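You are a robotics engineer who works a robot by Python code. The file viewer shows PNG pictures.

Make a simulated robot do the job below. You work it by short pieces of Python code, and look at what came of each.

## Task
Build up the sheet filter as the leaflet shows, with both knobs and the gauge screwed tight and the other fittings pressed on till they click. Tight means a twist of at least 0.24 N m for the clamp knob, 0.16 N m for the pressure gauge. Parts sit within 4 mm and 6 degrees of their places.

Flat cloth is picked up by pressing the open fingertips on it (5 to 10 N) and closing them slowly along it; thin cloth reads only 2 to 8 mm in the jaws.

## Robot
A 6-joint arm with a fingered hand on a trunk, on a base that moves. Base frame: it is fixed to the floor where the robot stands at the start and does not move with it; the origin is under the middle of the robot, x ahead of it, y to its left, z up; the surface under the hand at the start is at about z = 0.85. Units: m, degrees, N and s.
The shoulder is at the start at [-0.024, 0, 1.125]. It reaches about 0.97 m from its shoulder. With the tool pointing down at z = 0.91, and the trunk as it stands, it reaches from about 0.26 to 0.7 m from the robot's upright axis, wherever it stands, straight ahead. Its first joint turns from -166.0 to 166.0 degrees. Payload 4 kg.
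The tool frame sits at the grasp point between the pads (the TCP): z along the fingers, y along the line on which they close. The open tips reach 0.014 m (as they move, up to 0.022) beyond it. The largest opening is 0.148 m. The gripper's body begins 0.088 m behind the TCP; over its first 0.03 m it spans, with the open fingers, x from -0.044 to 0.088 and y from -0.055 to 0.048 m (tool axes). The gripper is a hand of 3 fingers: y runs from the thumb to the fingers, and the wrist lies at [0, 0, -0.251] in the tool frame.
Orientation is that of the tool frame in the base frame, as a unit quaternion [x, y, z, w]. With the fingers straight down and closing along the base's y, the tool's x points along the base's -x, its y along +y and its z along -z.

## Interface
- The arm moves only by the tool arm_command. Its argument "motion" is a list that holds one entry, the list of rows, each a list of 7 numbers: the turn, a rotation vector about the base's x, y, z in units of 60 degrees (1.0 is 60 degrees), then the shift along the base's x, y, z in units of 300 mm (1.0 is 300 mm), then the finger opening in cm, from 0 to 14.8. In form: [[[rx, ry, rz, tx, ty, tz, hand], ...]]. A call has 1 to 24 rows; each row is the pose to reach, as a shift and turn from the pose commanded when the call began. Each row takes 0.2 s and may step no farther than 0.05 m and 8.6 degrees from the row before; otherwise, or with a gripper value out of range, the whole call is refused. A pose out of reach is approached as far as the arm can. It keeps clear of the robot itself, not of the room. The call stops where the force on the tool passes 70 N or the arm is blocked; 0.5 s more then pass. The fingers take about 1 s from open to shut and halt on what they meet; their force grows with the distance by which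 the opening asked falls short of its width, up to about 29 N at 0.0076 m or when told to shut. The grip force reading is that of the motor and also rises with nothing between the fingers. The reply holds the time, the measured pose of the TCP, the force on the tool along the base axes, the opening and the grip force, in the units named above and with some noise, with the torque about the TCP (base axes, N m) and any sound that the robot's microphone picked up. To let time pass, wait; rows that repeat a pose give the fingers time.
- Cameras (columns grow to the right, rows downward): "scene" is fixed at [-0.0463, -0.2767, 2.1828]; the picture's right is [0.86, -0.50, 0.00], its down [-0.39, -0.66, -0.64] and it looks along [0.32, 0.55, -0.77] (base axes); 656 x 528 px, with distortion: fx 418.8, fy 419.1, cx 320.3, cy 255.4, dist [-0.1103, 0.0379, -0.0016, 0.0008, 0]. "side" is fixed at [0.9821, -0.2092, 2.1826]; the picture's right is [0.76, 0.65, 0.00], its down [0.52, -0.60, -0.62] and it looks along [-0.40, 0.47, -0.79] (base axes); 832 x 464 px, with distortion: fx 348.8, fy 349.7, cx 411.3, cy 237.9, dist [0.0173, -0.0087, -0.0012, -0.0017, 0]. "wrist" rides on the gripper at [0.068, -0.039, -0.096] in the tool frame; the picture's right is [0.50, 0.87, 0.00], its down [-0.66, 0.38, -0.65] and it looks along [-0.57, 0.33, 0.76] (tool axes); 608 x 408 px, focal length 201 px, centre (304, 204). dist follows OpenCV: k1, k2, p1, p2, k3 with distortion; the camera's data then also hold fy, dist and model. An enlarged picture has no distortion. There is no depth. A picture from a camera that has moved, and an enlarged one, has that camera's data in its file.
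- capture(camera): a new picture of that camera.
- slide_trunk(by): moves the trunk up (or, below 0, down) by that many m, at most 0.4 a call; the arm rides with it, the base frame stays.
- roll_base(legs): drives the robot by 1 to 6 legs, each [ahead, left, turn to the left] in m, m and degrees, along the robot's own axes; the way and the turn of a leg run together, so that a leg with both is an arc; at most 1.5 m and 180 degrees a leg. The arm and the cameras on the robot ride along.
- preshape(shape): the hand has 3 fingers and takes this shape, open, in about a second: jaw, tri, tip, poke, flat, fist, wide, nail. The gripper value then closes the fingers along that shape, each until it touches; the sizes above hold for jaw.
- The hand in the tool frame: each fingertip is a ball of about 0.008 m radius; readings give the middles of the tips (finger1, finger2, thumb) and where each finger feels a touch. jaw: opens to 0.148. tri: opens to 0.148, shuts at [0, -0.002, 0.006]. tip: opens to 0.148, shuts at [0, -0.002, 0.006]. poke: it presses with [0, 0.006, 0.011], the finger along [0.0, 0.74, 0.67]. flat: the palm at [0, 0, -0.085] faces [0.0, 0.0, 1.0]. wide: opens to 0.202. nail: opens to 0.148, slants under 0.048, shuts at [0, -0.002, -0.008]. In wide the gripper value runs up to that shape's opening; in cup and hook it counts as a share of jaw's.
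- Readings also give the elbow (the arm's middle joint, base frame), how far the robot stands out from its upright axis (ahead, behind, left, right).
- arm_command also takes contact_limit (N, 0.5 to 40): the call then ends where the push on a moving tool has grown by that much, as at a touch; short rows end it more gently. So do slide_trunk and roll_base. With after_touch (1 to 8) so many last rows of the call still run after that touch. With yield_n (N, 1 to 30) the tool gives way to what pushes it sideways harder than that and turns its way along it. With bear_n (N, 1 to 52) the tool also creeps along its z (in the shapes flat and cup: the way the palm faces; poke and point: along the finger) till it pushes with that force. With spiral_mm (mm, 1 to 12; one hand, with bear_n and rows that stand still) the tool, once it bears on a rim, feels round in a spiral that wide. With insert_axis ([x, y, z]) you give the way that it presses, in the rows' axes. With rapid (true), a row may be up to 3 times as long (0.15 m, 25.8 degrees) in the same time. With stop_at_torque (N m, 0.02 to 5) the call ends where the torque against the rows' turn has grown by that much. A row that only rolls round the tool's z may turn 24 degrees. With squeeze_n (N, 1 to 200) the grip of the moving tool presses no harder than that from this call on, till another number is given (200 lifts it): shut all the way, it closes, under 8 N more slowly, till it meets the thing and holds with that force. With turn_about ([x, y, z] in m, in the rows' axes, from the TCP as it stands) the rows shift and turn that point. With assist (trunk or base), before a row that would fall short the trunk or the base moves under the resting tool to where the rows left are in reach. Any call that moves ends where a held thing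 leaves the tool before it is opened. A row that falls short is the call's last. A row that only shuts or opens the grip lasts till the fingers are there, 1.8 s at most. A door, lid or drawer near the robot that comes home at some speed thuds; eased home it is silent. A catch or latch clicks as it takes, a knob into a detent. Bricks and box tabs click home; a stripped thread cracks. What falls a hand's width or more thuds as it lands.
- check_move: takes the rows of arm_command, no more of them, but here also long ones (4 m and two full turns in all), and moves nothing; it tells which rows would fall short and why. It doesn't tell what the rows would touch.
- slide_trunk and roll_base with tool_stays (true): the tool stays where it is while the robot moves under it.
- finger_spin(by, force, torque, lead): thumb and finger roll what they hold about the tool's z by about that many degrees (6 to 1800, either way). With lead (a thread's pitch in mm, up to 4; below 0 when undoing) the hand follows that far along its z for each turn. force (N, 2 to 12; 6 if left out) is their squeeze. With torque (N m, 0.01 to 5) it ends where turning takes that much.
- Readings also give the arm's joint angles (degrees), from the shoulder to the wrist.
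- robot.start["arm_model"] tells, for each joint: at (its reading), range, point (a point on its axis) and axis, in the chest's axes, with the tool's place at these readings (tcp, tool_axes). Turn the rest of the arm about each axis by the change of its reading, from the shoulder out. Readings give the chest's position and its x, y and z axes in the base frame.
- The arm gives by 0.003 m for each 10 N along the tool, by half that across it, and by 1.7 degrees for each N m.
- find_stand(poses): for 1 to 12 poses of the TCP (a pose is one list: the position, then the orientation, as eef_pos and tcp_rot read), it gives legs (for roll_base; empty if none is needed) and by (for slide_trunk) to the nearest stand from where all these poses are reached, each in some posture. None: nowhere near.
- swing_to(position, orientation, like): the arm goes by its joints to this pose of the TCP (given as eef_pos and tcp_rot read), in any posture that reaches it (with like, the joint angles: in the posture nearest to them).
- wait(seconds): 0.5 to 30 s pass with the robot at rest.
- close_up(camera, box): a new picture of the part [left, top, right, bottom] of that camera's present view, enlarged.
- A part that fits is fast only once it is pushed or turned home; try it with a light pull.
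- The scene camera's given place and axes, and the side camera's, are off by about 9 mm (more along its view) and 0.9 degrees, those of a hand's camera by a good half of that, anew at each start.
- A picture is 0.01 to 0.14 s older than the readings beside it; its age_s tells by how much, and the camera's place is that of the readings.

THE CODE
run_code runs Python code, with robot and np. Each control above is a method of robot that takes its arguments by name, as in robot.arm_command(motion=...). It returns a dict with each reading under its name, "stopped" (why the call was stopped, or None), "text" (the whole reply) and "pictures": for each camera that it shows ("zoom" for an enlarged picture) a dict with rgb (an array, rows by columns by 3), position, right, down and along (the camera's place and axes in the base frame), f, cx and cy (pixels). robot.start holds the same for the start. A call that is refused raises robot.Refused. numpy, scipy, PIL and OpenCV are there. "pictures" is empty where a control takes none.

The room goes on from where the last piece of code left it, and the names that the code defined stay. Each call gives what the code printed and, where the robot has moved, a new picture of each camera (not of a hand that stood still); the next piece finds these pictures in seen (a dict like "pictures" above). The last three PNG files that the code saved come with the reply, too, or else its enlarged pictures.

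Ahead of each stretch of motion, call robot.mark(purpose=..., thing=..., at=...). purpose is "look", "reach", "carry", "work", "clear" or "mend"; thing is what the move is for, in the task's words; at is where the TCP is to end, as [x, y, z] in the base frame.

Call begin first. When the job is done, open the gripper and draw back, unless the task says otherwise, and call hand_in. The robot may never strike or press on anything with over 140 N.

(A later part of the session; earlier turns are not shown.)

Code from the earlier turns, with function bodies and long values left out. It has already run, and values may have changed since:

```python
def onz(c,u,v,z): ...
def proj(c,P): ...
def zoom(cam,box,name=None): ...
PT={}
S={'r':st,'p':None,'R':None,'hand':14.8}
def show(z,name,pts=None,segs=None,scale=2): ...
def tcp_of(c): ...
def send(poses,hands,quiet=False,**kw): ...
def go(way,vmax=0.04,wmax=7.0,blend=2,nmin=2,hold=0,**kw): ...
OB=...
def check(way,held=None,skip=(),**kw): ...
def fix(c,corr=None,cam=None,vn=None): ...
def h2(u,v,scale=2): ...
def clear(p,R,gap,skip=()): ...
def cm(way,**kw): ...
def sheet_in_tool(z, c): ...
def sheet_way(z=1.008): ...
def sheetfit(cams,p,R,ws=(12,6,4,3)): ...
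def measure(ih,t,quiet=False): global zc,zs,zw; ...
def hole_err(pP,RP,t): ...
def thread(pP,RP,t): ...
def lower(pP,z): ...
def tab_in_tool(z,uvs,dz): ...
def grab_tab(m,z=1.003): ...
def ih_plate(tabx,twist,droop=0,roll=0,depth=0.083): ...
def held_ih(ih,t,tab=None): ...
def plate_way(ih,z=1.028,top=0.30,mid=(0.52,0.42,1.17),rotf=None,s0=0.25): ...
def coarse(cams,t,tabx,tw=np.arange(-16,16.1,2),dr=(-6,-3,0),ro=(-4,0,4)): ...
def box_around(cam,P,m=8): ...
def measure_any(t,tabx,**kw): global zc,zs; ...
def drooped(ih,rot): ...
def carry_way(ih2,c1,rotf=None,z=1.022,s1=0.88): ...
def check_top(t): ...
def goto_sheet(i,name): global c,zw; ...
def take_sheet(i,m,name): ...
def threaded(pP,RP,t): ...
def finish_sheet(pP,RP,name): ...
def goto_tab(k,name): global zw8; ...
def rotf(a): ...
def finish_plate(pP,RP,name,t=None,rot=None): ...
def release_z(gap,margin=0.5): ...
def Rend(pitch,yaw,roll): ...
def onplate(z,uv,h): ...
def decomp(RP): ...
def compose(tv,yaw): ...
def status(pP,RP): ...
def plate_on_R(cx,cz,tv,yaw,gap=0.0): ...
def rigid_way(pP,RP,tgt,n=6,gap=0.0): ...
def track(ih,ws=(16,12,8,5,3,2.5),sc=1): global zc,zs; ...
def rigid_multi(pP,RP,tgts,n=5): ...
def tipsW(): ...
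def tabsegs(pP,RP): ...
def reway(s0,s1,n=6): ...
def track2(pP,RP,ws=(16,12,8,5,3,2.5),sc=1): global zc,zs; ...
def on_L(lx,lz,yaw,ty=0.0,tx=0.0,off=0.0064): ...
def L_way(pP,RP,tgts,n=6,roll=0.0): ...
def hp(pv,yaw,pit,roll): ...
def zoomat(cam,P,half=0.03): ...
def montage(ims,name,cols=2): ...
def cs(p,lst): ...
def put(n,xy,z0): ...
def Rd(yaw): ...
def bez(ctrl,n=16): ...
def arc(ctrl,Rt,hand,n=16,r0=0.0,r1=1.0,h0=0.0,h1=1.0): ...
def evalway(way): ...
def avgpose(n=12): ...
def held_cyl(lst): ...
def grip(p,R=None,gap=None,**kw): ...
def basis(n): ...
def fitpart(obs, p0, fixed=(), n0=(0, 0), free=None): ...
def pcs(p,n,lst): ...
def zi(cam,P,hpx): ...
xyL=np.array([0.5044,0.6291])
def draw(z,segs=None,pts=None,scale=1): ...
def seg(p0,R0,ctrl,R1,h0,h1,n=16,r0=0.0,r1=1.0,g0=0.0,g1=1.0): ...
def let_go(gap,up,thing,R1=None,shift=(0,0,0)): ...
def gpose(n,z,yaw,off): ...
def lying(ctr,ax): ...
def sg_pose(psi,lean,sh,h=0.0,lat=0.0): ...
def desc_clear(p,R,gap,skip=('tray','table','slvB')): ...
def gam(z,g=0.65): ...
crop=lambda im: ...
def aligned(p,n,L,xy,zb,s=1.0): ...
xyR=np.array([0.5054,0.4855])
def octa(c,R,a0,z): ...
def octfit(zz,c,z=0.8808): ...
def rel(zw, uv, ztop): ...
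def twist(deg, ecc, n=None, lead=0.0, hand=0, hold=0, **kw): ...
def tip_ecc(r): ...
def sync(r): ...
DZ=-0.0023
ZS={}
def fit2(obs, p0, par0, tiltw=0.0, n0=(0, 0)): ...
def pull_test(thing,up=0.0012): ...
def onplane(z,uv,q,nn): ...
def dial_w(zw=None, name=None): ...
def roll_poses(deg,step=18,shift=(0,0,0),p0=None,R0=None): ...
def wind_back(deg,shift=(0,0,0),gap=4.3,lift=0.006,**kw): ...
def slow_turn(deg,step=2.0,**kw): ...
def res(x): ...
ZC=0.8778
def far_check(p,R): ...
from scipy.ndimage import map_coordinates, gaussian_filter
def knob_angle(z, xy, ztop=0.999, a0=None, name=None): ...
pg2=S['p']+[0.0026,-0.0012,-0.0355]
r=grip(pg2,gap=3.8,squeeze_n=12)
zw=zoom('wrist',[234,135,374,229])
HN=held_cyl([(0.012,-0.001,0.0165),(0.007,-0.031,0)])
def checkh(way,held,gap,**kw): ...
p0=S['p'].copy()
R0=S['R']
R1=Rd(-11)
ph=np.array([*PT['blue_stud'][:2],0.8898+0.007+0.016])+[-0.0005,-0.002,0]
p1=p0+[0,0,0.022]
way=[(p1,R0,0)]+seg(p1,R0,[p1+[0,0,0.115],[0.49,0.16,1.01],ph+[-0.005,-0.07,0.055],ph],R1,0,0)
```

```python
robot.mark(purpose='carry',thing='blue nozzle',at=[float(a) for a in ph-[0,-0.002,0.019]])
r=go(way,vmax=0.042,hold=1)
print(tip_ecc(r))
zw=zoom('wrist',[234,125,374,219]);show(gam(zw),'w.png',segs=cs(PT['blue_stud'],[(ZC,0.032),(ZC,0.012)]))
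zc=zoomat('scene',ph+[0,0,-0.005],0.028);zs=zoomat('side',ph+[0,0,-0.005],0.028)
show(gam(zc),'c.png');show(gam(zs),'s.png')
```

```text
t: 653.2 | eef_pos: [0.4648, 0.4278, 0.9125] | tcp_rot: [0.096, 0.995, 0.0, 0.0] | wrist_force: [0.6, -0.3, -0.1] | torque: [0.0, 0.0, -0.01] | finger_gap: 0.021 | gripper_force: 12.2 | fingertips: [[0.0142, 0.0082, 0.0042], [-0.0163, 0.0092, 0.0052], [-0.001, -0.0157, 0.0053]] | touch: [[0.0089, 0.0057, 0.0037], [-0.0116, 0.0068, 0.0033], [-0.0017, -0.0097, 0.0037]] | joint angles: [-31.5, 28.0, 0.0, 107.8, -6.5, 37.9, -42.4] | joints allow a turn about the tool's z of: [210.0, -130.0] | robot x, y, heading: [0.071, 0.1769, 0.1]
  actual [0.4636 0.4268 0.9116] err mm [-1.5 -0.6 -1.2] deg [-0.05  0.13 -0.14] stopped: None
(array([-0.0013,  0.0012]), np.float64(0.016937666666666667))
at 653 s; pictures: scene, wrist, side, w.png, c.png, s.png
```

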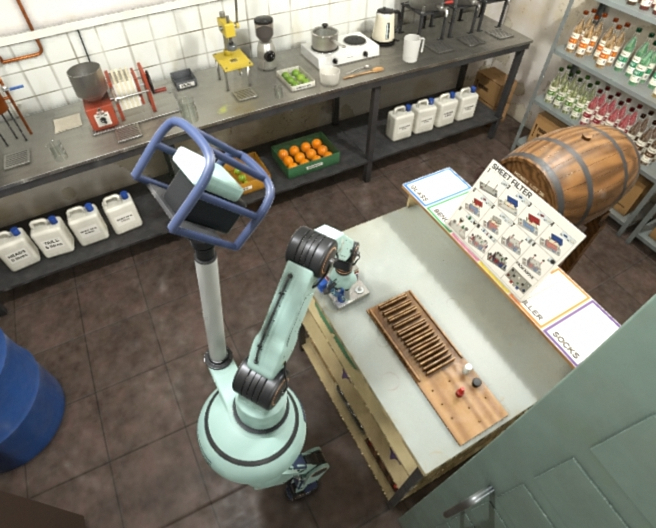

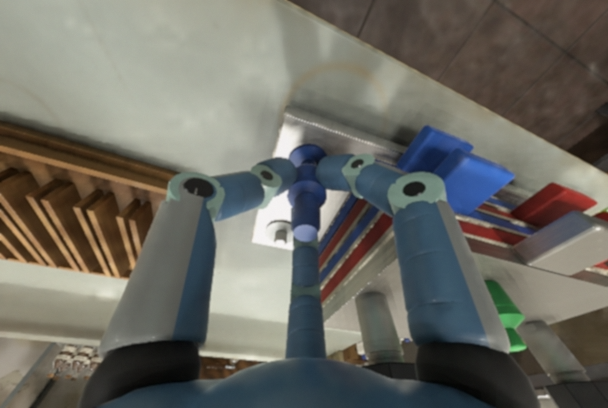

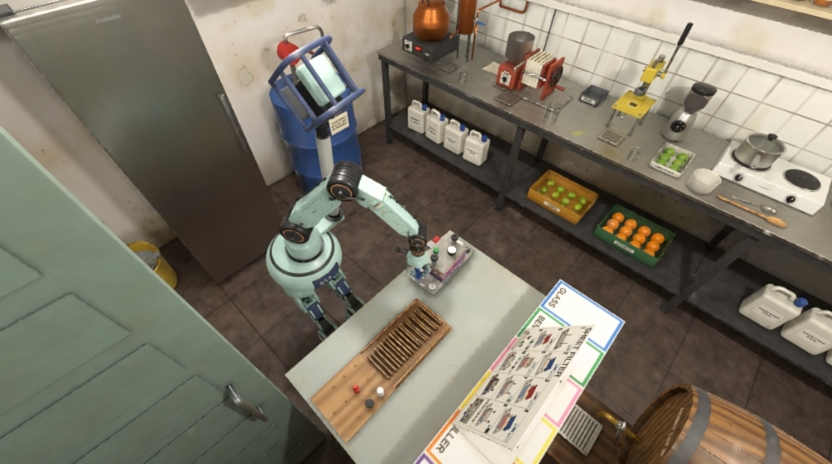

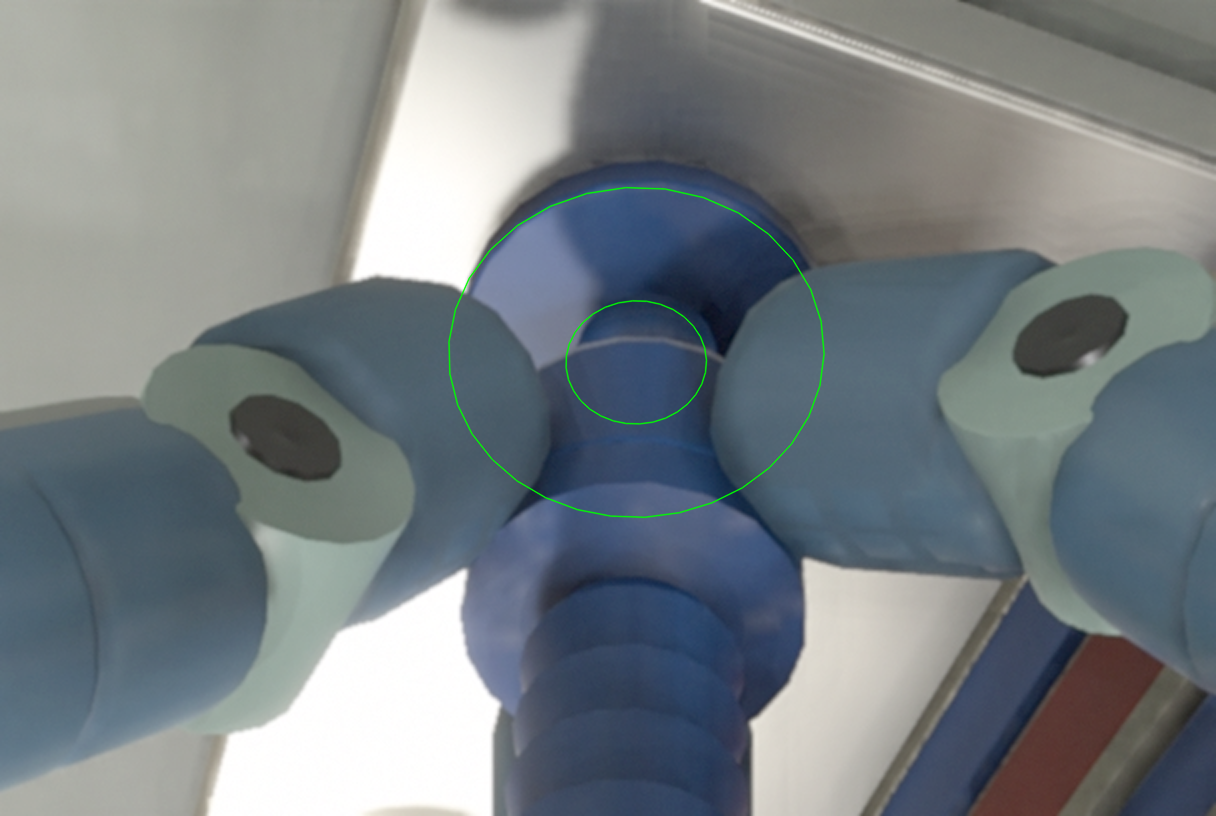

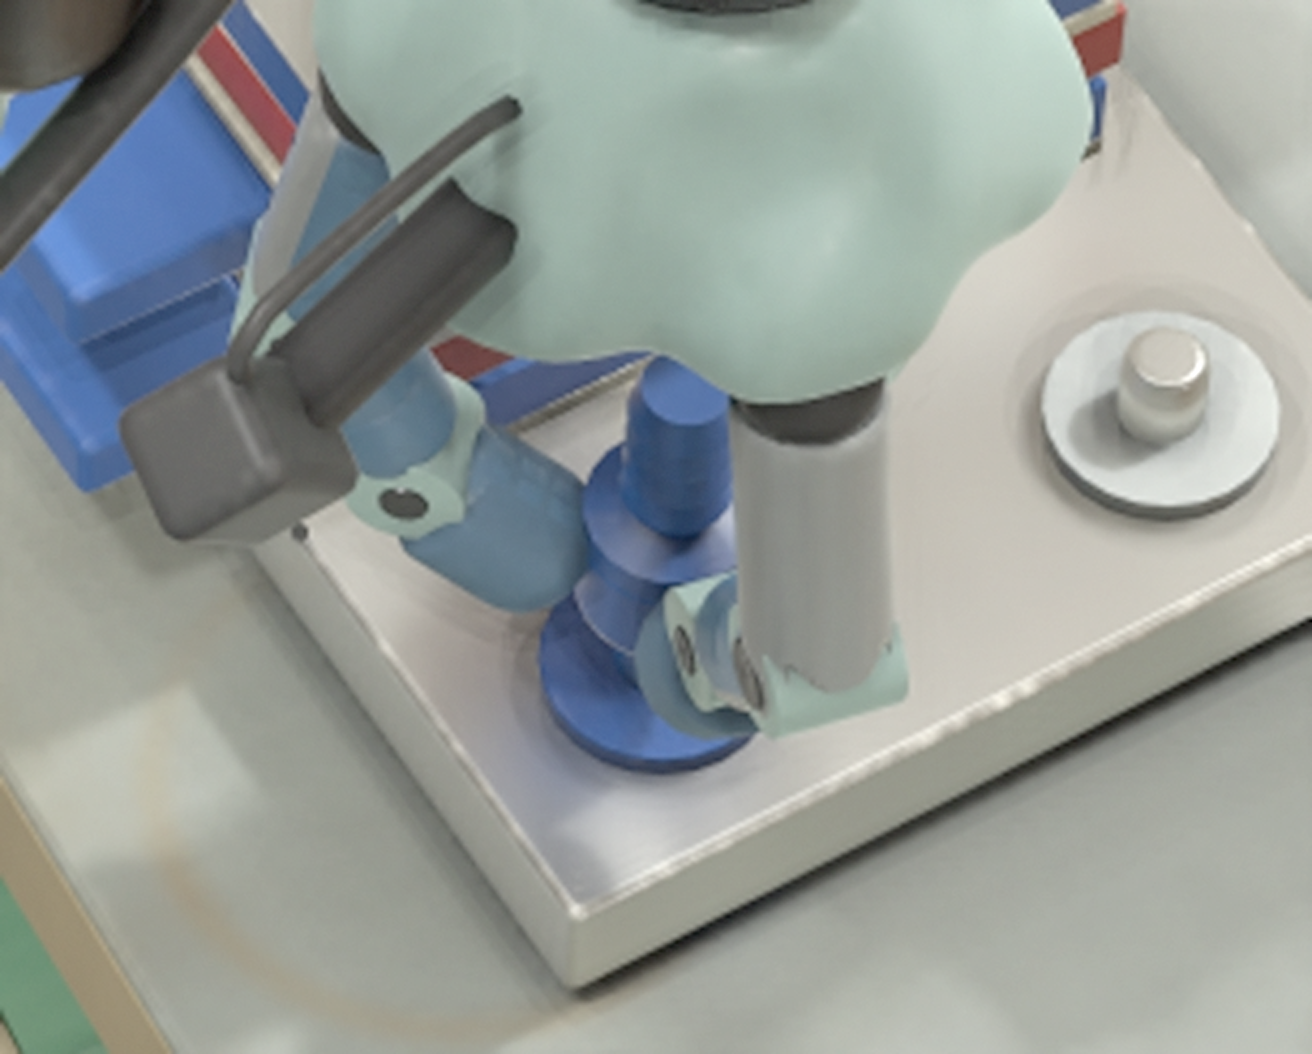

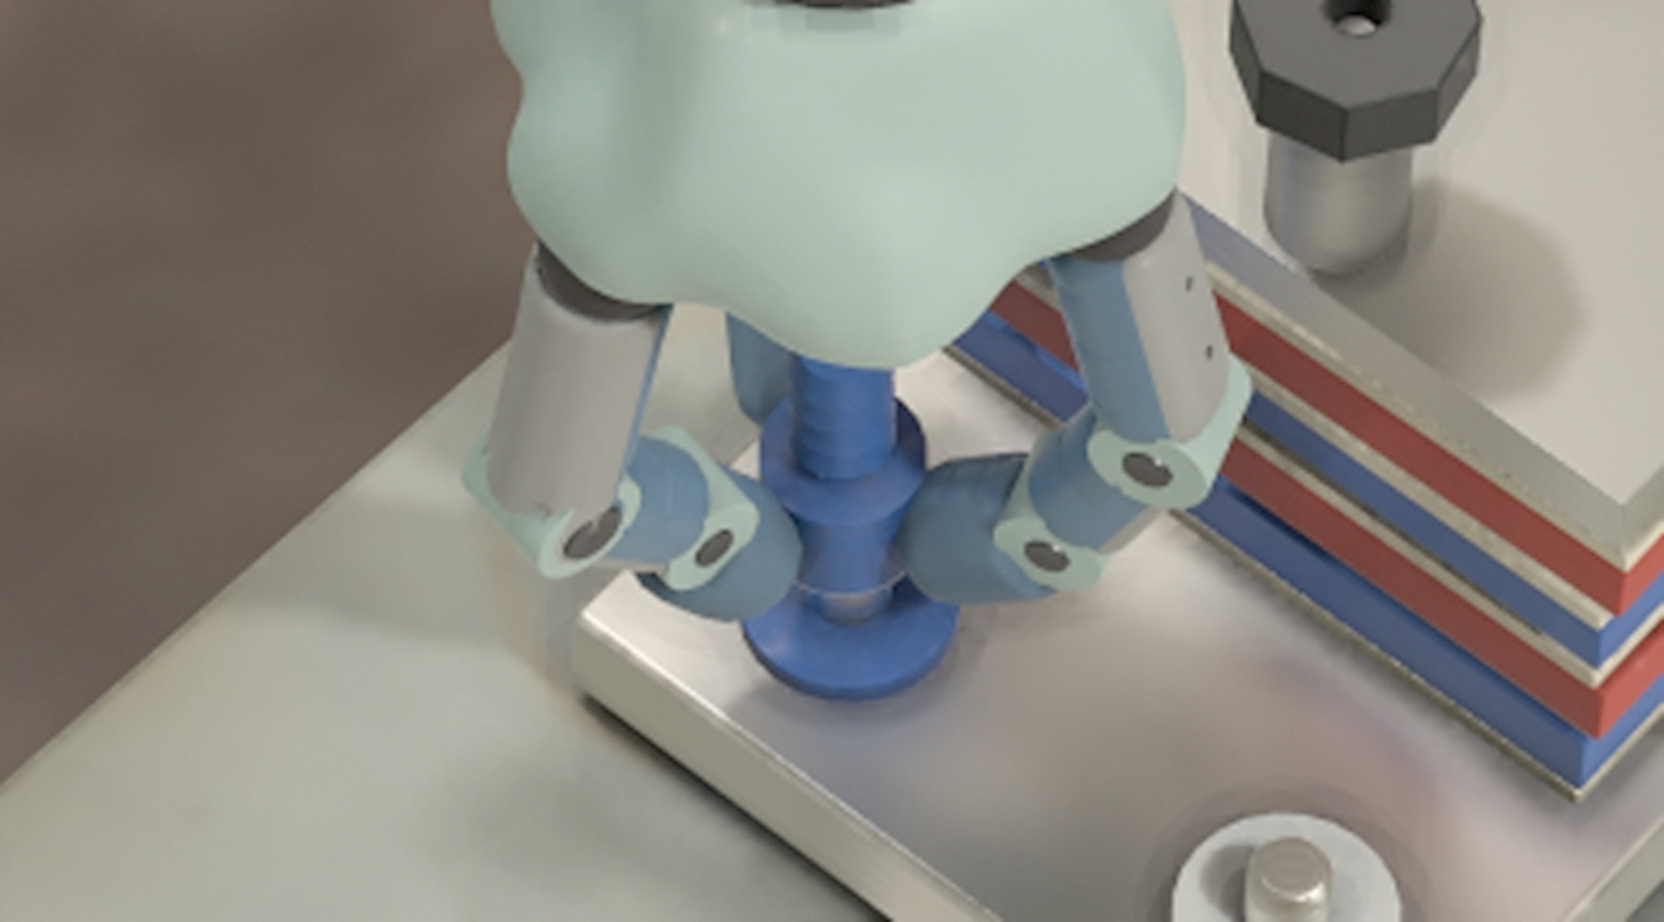

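```python
obs=[(zs,'circ',0,'r',[(760,457),(926,455),(845,525),(790,508),(900,506),(783,410),(905,405)]),(zs,'circ','db','r',[(845,594),(805,584),(890,582)]),
     (zc,'circ',0,'r',[(583,510),(670,585),(612,563),(720,571),(605,460)]),(zc,'pt','dp',0,[(683,390)]),(zc,'circ','db','r',[(576,595),(595,630),(630,653)])]
p,n,pr=fit2(obs,ph,dict(r=0.0118,dp=-0.030,db=0.0167),tiltw=0.003)
b=p-n*pr['db'];print('bottom',b,'stud',PT['blue_stud'])
obsc=[(zs,'circ',0,'r',[(748,625),(850,687),(955,615),(790,673),(920,665)]),(zc,'circ',0,'r',[(540,650),(660,757),(580,728),(720,745),(570,597)])]
pc,_,_=fit2(obsc,[*PT['blue_stud'][:2],ZC],dict(r=0.016),tiltw=1)
obsw=[(zw,'circ',0,0.0118,[(635,483),(463,610),(804,610),(530,510),(745,513),(490,700),(775,697)]),(zw,'circ',0.0167,0.0118,[(640,339),(545,369),(720,360)])]
pw,nw,_=fit2(obsw,ph,{},tiltw=0.003);bw=pw-nw*0.0167
pcw,_,_=fit2([(zw,'circ',0,0.016,[(645,180),(480,285),(805,275),(550,208),(740,207)])],[*PT['blue_stud'][:2],ZC],{},tiltw=1)
print('wrist bottom',bw,'collar',pcw,'stud foot',onz(fix(zw),*h2(648,363),ZC))
```

```text
p [0.4652 0.4281 0.9144] tilt deg [-0.5 -2.9] {'r': np.float64(11.4), 'dp': np.float64(-28.6), 'db': np.float64(18.5)} res [ 0.2  0.2 -0.2 -0.2  0.  -0.1  0.5 -0.  -0.1 -0.1 -0.2  0.3  0.  -0.  -0.5 -0.  -0.  -0.1  0.   0.2 -0.  -0.2 -0.   0.1  0.1]
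bottom [0.4653 0.4291 0.8959] stud [0.4656 0.4294 0.8898]
p [0.4659 0.4294 0.8771] tilt deg [-0.  0.] {'r': np.float64(15.2)} res [-0.1 -0.2  0.2  0.  -0.1  0.3  0.1 -0.2  0.3 -0.2 -0.   0.  -0. ]
p [0.463  0.4279 0.9172] tilt deg [ 1.7 -0.2] {} res [ 0.  -0.3 -0.4 -0.1  0.1  0.3 -0.   0.3 -0.3  0.2  0.1 -0. ]
p [0.4699 0.4319 0.8663] tilt deg [-0. -0.] {} res [ 0.1  0.   0.  -0.1 -0.1 -0.  -0. ]
wrist bottom [0.4625 0.428  0.9005] collar [0.4699 0.4319 0.8663] stud foot [0.4652 0.4304 0.8778]
at 653 s; pictures: none, as the robot has not moved
```

```python
def press_on(d,depth,lim=6,first=0.005):
    pH=S['p'].copy();RH=S['R'];d=np.array([d[0],d[1],0.])
    zs_=np.linspace(first,depth,int(np.ceil((depth-first)/0.004))+1)
    poses=[(pH+d*0.65-[0,0,first*0.4],RH)]+[(pH+d-[0,0,z],RH) for z in zs_]
    z0=S['r']['eef_pos'][2]
    r=send(poses,[0]*len(poses),contact_limit=lim)
    print('descended',round((z0-r['eef_pos'][2])*1e3,1))
    return r
r=press_on((0.0006,0.0012),0.0225)
if 'snap' in r['text']: r=pull_test('blue nozzle',0.0020)
zc=zoomat('scene',[*PT['blue_stud'][:2],0.895],0.028);zs=zoomat('side',[*PT['blue_stud'][:2],0.895],0.028)
sg=cs([0.4659,0.4294],[(0.8773,0.0236),(0.8773+0.0175,0.0236),(0.8773+0.0467,0.0115)])
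show(gam(zc),'c.png',segs=sg);show(gam(zs),'s.png',segs=sg)
```

```text
t: 655.3 | eef_pos: [0.4642, 0.4283, 0.8927] | tcp_rot: [0.096, 0.995, 0.0, -0.001] | wrist_force: [-1.5, 0.1, -0.5] | torque: [0.0, 0.01, -0.03] | finger_gap: 0.0206 | gripper_force: 12.3 | fingertips: [[0.0142, 0.0082, 0.0042], [-0.0154, 0.0104, 0.0053], [-0.0004, -0.0137, 0.0045]] | touch: [[0.0096, 0.0073, 0.004], [-0.0122, 0.0065, 0.003], [-0.0014, -0.0096, 0.0047]] | joint angles: [-31.4, 30.3, 0.0, 107.8, -6.7, 35.8, -42.2] | joints allow a turn about the tool's z of: [210.0, -130.0] | robot x, y, heading: [0.071, 0.1769, 0.1] | heard: snap | stopped in row 7: the force on the tool changed by as much as was asked; the commanded pose now lies on the row's line, as far along as the tool got
  actual [0.4651 0.4282 0.8922] err mm [-0.7 -0.4  1.9] deg [ 0.01  0.08 -0.12] stopped: stopped in row 7: the force on the tool changed by as much as was asked; the commanded pose now lies on the row's line, as far along as the tool got
descended 19.8
t: 656.2 | eef_pos: [0.4657, 0.4293, 0.8929] | tcp_rot: [0.096, 0.995, 0.0, -0.001] | wrist_force: [-0.1, 0.7, -4.2] | mean force: [-0.78, 0.06, -4.8] | torque: [-0.02, 0.04, -0.01] | finger_gap: 0.0196 | gripper_force: 11.7 | fingertips: [[0.0142, 0.0082, 0.0042], [-0.0154, 0.0104, 0.0053], [-0.0004, -0.0137, 0.0045]] | touch: [[0.0101, 0.0069, 0.0047], [-0.0121, 0.0065, 0.0031], [-0.0008, -0.0091, 0.0034]] | joint angles: [-31.4, 30.2, 0.0, 107.8, -6.8, 35.8, -42.2] | joints allow a turn about the tool's z of: [210.0, -130.0] | robot x, y, heading: [0.071, 0.1769, 0.1]
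  actual [0.465  0.4283 0.8927] err mm [-0.   0.1 -1.5] deg [-0.03  0.02  0.01] stopped: None
at 656 s; pictures: scene, wrist, side, c.png, s.png
```

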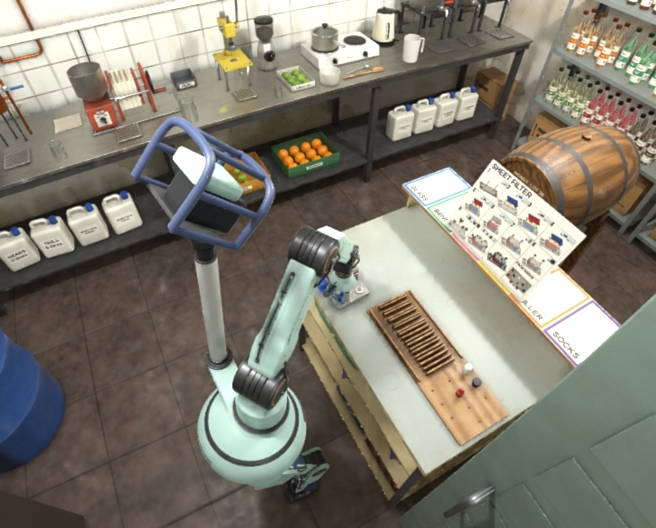

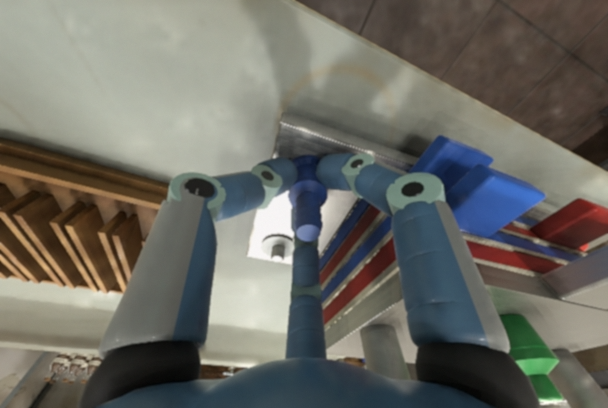

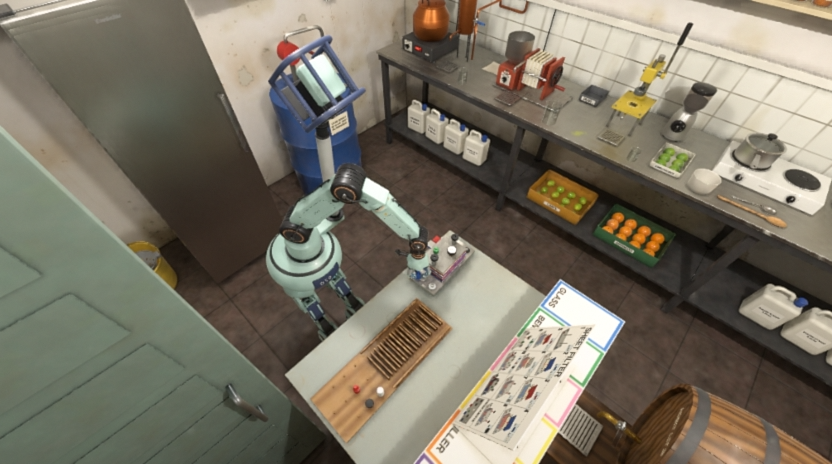

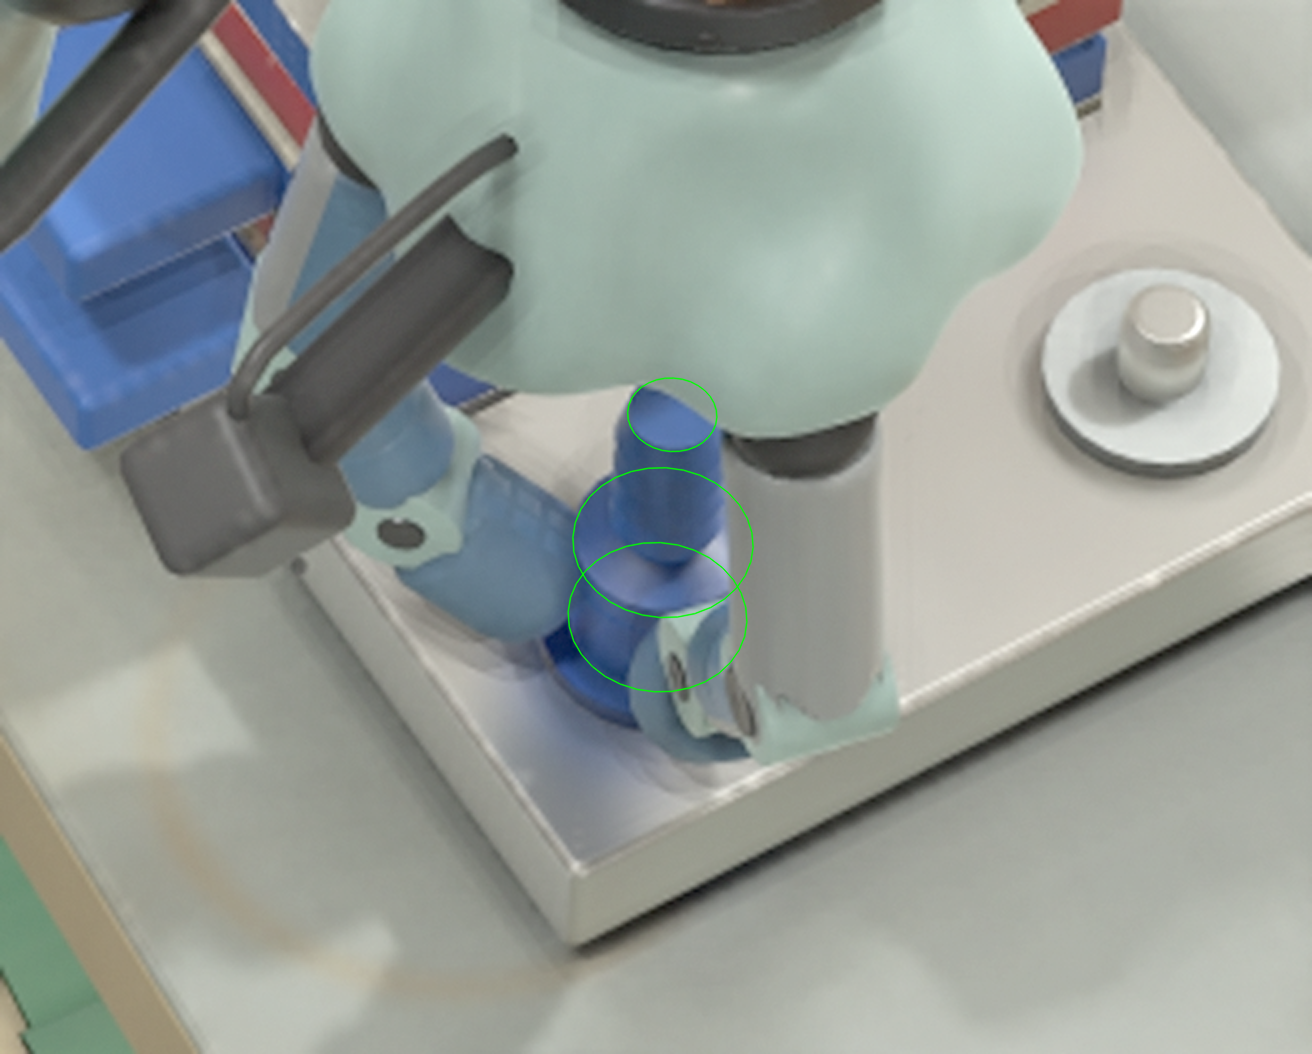

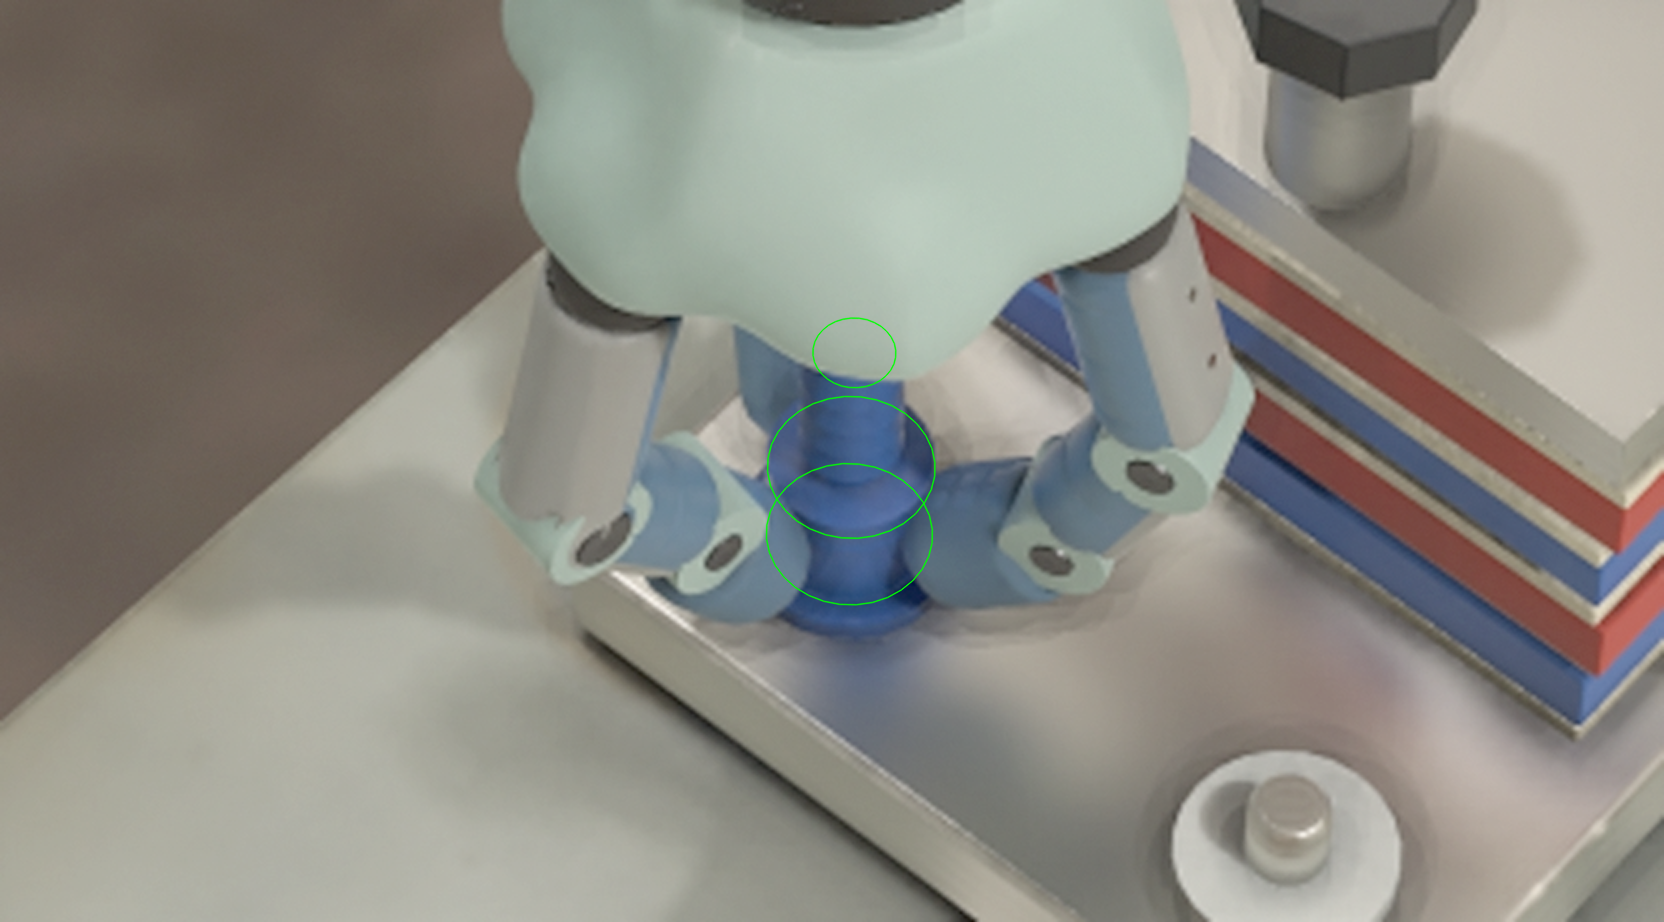

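```python
put('blue',(0.4659,0.4294),0.8773)
pl=S['p']+[0,-0.005,0.05]
print([clear(S['p']+np.array([0,-0.005*max(0,a-0.3)/0.7,0.05*a]),S['R'],3.4,skip=('base','table'))[:2] for a in (0,0.3,0.62,1)])
r=let_go(3.4,0.05,'blue nozzle',shift=(0,-0.005,0))
pg,Rg=gpose('red',0.8782,-45,0)
print(desc_clear(pg,Rg,3.9,skip=('red','tray','table')))
p0=S['p'].copy();R0=S['R'];ph=pg+[0.001,0,0.036]
way=seg(p0,R0,[p0+[0,-0.05,0.06],[0.52,0.15,1.03],ph+[0,0.0,0.14],ph],Rg,3.4,4.0,r0=0.2,r1=0.9,g0=0.25,g1=0.85)
check(way,vmax=0.042);ok=cm(way,vmax=0.042)
```

```text
[[(3.8, 'blue'), (4.4, 'knobB')], [(4.8, 'blue'), (6.8, 'knobB')], [(8.5, 'blue'), (11.6, 'stack')], [(12.8, 'blue'), (16.1, 'stack')]]
(9.1, 'black')
rows 16 ikerr 0.0 qend [ 25.  43.   0.  77.   4.  54. -72.] max dq [5. 5. 0. 5. 1. 2. 4.] min|q6| 43.0
   [(('hand', 'red'), np.float64(12.5), 15), (('hand', 'blue'), np.float64(14.4), 0), (('hand', 'stack'), np.float64(21.5), 0), (('hand', 'knobB'), np.float64(23.6), 0), (('hand', 'black'), np.float64(28.8), 15), (('hand', 'slvB'), np.float64(31.3), 0)]
every row is in reach
at 659 s; pictures: scene, wrist, side
```

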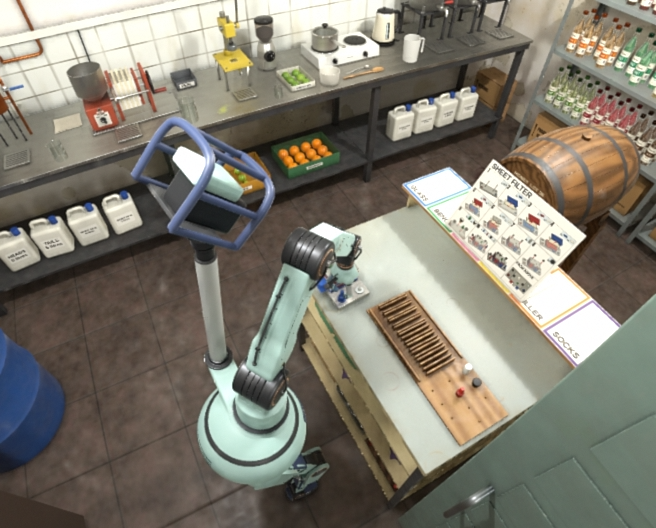

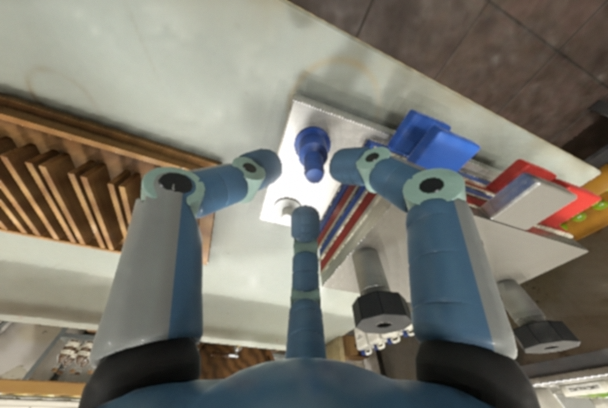

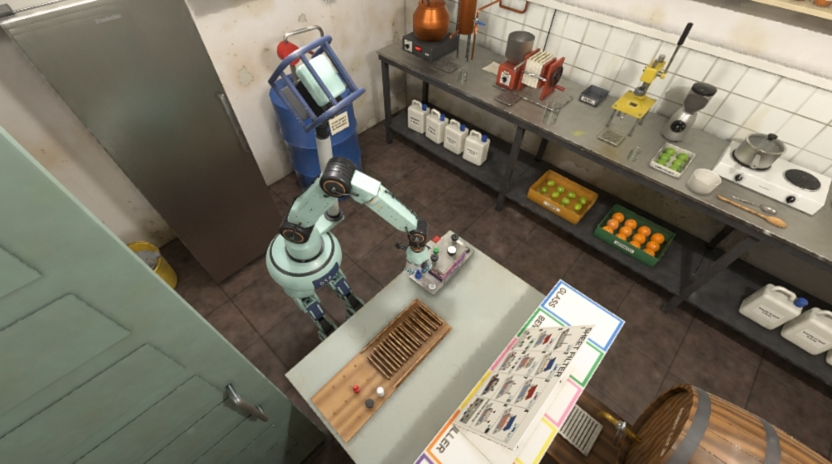

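```python
robot.mark(purpose='reach',thing='red nozzle',at=[float(a) for a in pg])
r=go(way,vmax=0.042)
zw=zoom('wrist',[234,105,374,199])
show(gam(zw),'w.png')
zc=zoomat('scene',[*PT['blue_stud'][:2],0.895],0.028);zs=zoomat('side',[*PT['blue_stud'][:2],0.895],0.028)
montage([draw(gam(z),sg) for z in (zc,zs)],'m.png')
```

```text
t: 662.7 | eef_pos: [0.6067, -0.0733, 0.9154] | tcp_rot: [0.384, 0.924, 0.002, 0.003] | wrist_force: [-0.2, 0.0, 0.2] | torque: [0.0, -0.02, 0.01] | finger_gap: 0.0407 | gripper_force: 0.0 | fingertips: [[0.0242, 0.0144, 0.0055], [-0.0243, 0.014, 0.0049], [0.0, -0.0272, 0.0057]] | joint angles: [24.8, 42.5, 0.0, 77.0, 4.2, 53.3, -72.0] | joints allow a turn about the tool's z of: [240.0, -100.0] | robot x, y, heading: [0.071, 0.1769, 0.1]
  actual [ 0.6071 -0.0745  0.9158] err mm [ 1.  -1.5  1.6] deg [ 0.01 -0.37 -0.11] stopped: None
at 663 s; pictures: scene, wrist, side, w.png, m.png
```

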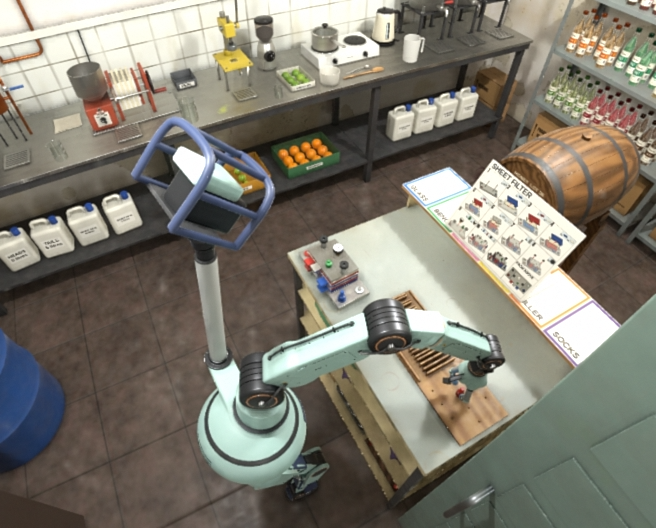

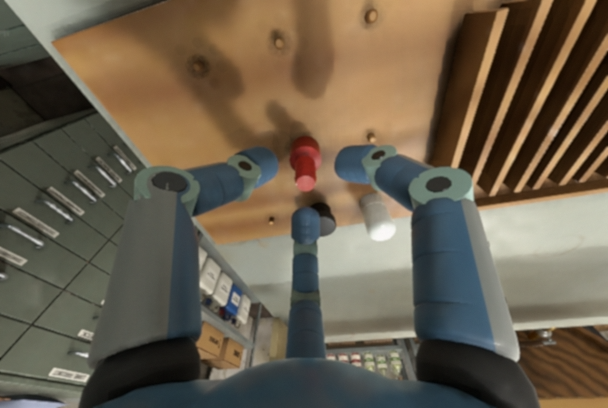

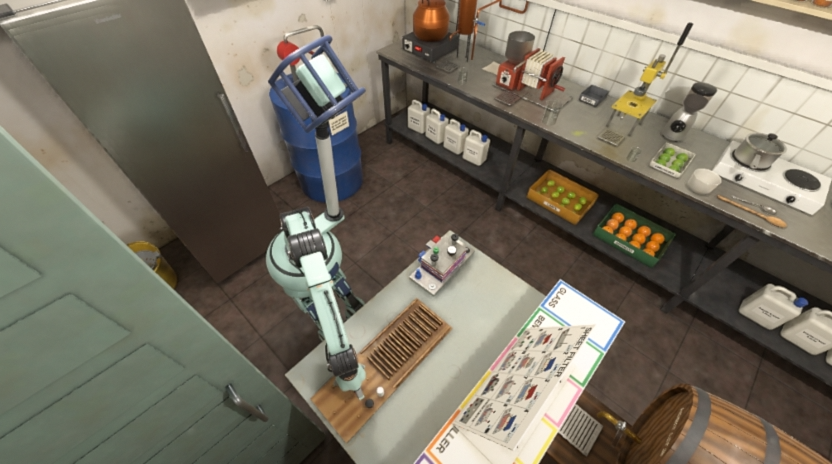

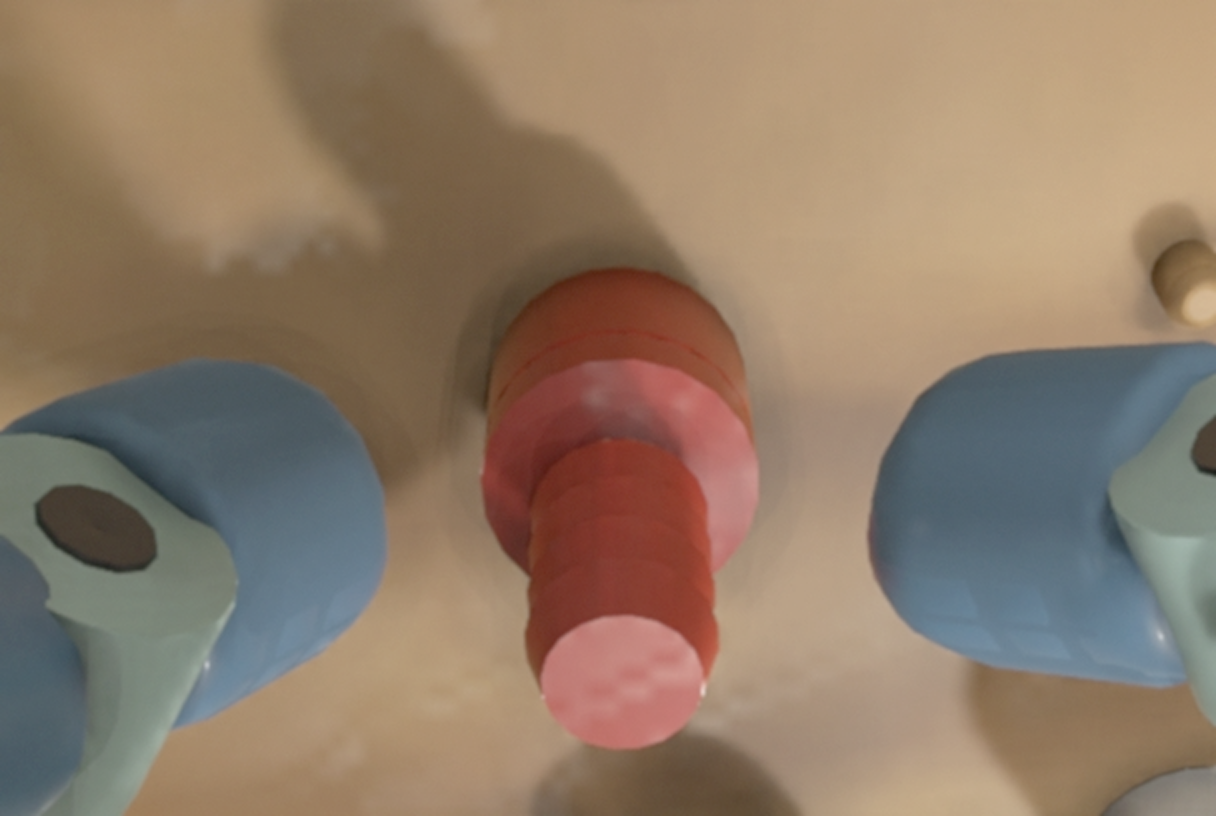

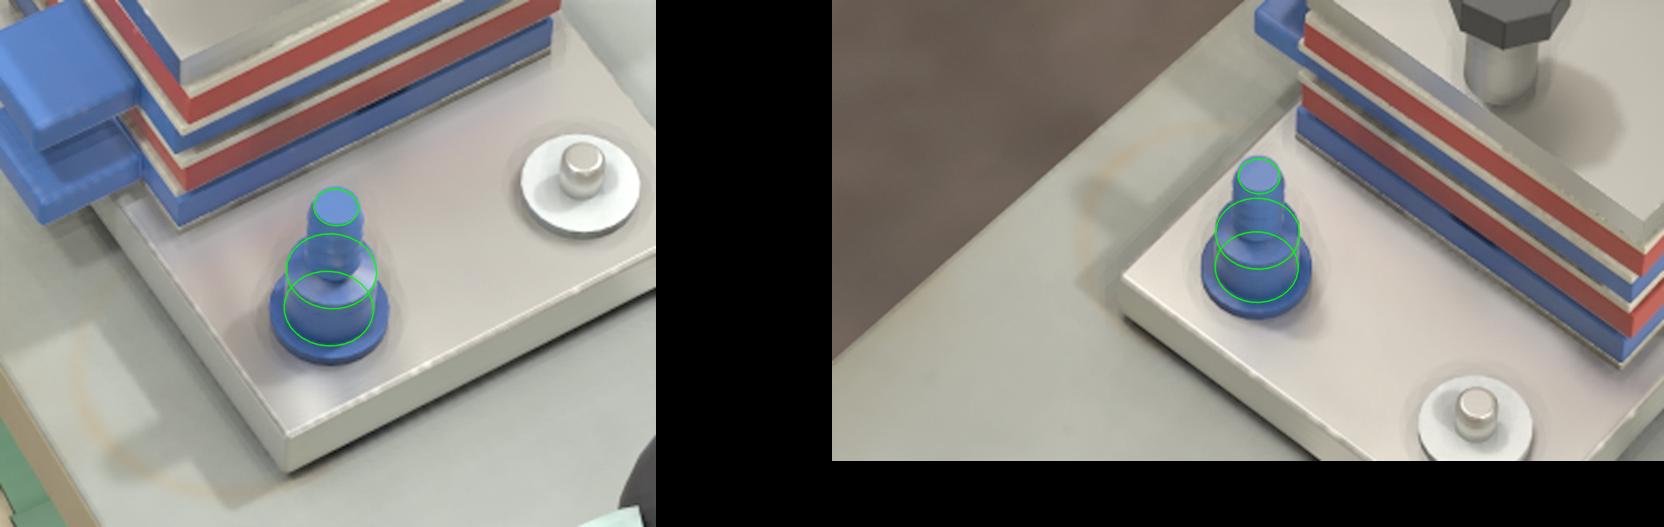

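```python
pt,Rt=tcp_of(zw)
p,n,_=fit2([(zw,'circ',0,0.0118,[(483,480),(620,359),(759,480),(530,390),(712,392),(510,550),(735,550)])],pt-[0,0,0.037],{},tiltw=1);print((p-pt)*1e3)
for dz in (0.037,0.0391): print(rel(zw,(621,479),pt[2]-dz)*1e3,rel(zw,(622,682),pt[2]-dz+0.0293)*1e3)
d=rel(zw,(621,479),pt[2]-0.038)
pg2=S['p']+[d[0],d[1],-0.0362]
r=grip(pg2,gap=3.8,squeeze_n=12)
print(tip_ecc(r))
zw=zoom('wrist',[234,135,374,229]);show(gam(zw),'w.png')
```

```text
p [ 0.608  -0.0741  0.8777] tilt deg [ 0. -0.] {} res [ 0.1  0.   0.1  0.1 -0.2 -0.2  0.1  0.  -0. ]
[  0.8753   0.4836 -38.0376]
[ -0.5015   0.812  -37.    ] [-0.3102  0.6419 -7.7   ]
[  0.632    0.5278 -39.1   ] [ 1.1468  0.2741 -9.8   ]
t: 665.2 | eef_pos: [0.608, -0.072, 0.8782] | tcp_rot: [0.383, 0.924, 0.001, 0.003] | wrist_force: [0.6, 0.6, -0.4] | mean force: [0.11, 0.02, 0.12] | torque: [0.01, 0.01, -0.01] | finger_gap: 0.0205 | gripper_force: 12.4 | fingertips: [[0.0154, 0.0075, 0.0052], [-0.0146, 0.009, 0.0048], [0.0004, -0.0155, 0.0055]] | touch: [[0.0096, 0.0062, 0.0051], [-0.0109, 0.0061, 0.0053], [-0.0005, -0.0116, 0.0064]] | joint angles: [24.5, 45.8, 0.0, 77.2, 4.3, 49.8, -72.0] | joints allow a turn about the tool's z of: [240.0, -100.0] | robot x, y, heading: [0.071, 0.1769, 0.1]
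  actual [ 0.6077 -0.0731  0.8802] err mm [ 1.5 -0.7  2.2] deg [-0.02 -0.42  0.03] stopped: None
(array([-0.    ,  0.0011]), np.float64(0.016576666666666667))
at 665 s; pictures: scene, wrist, side, w.png
```

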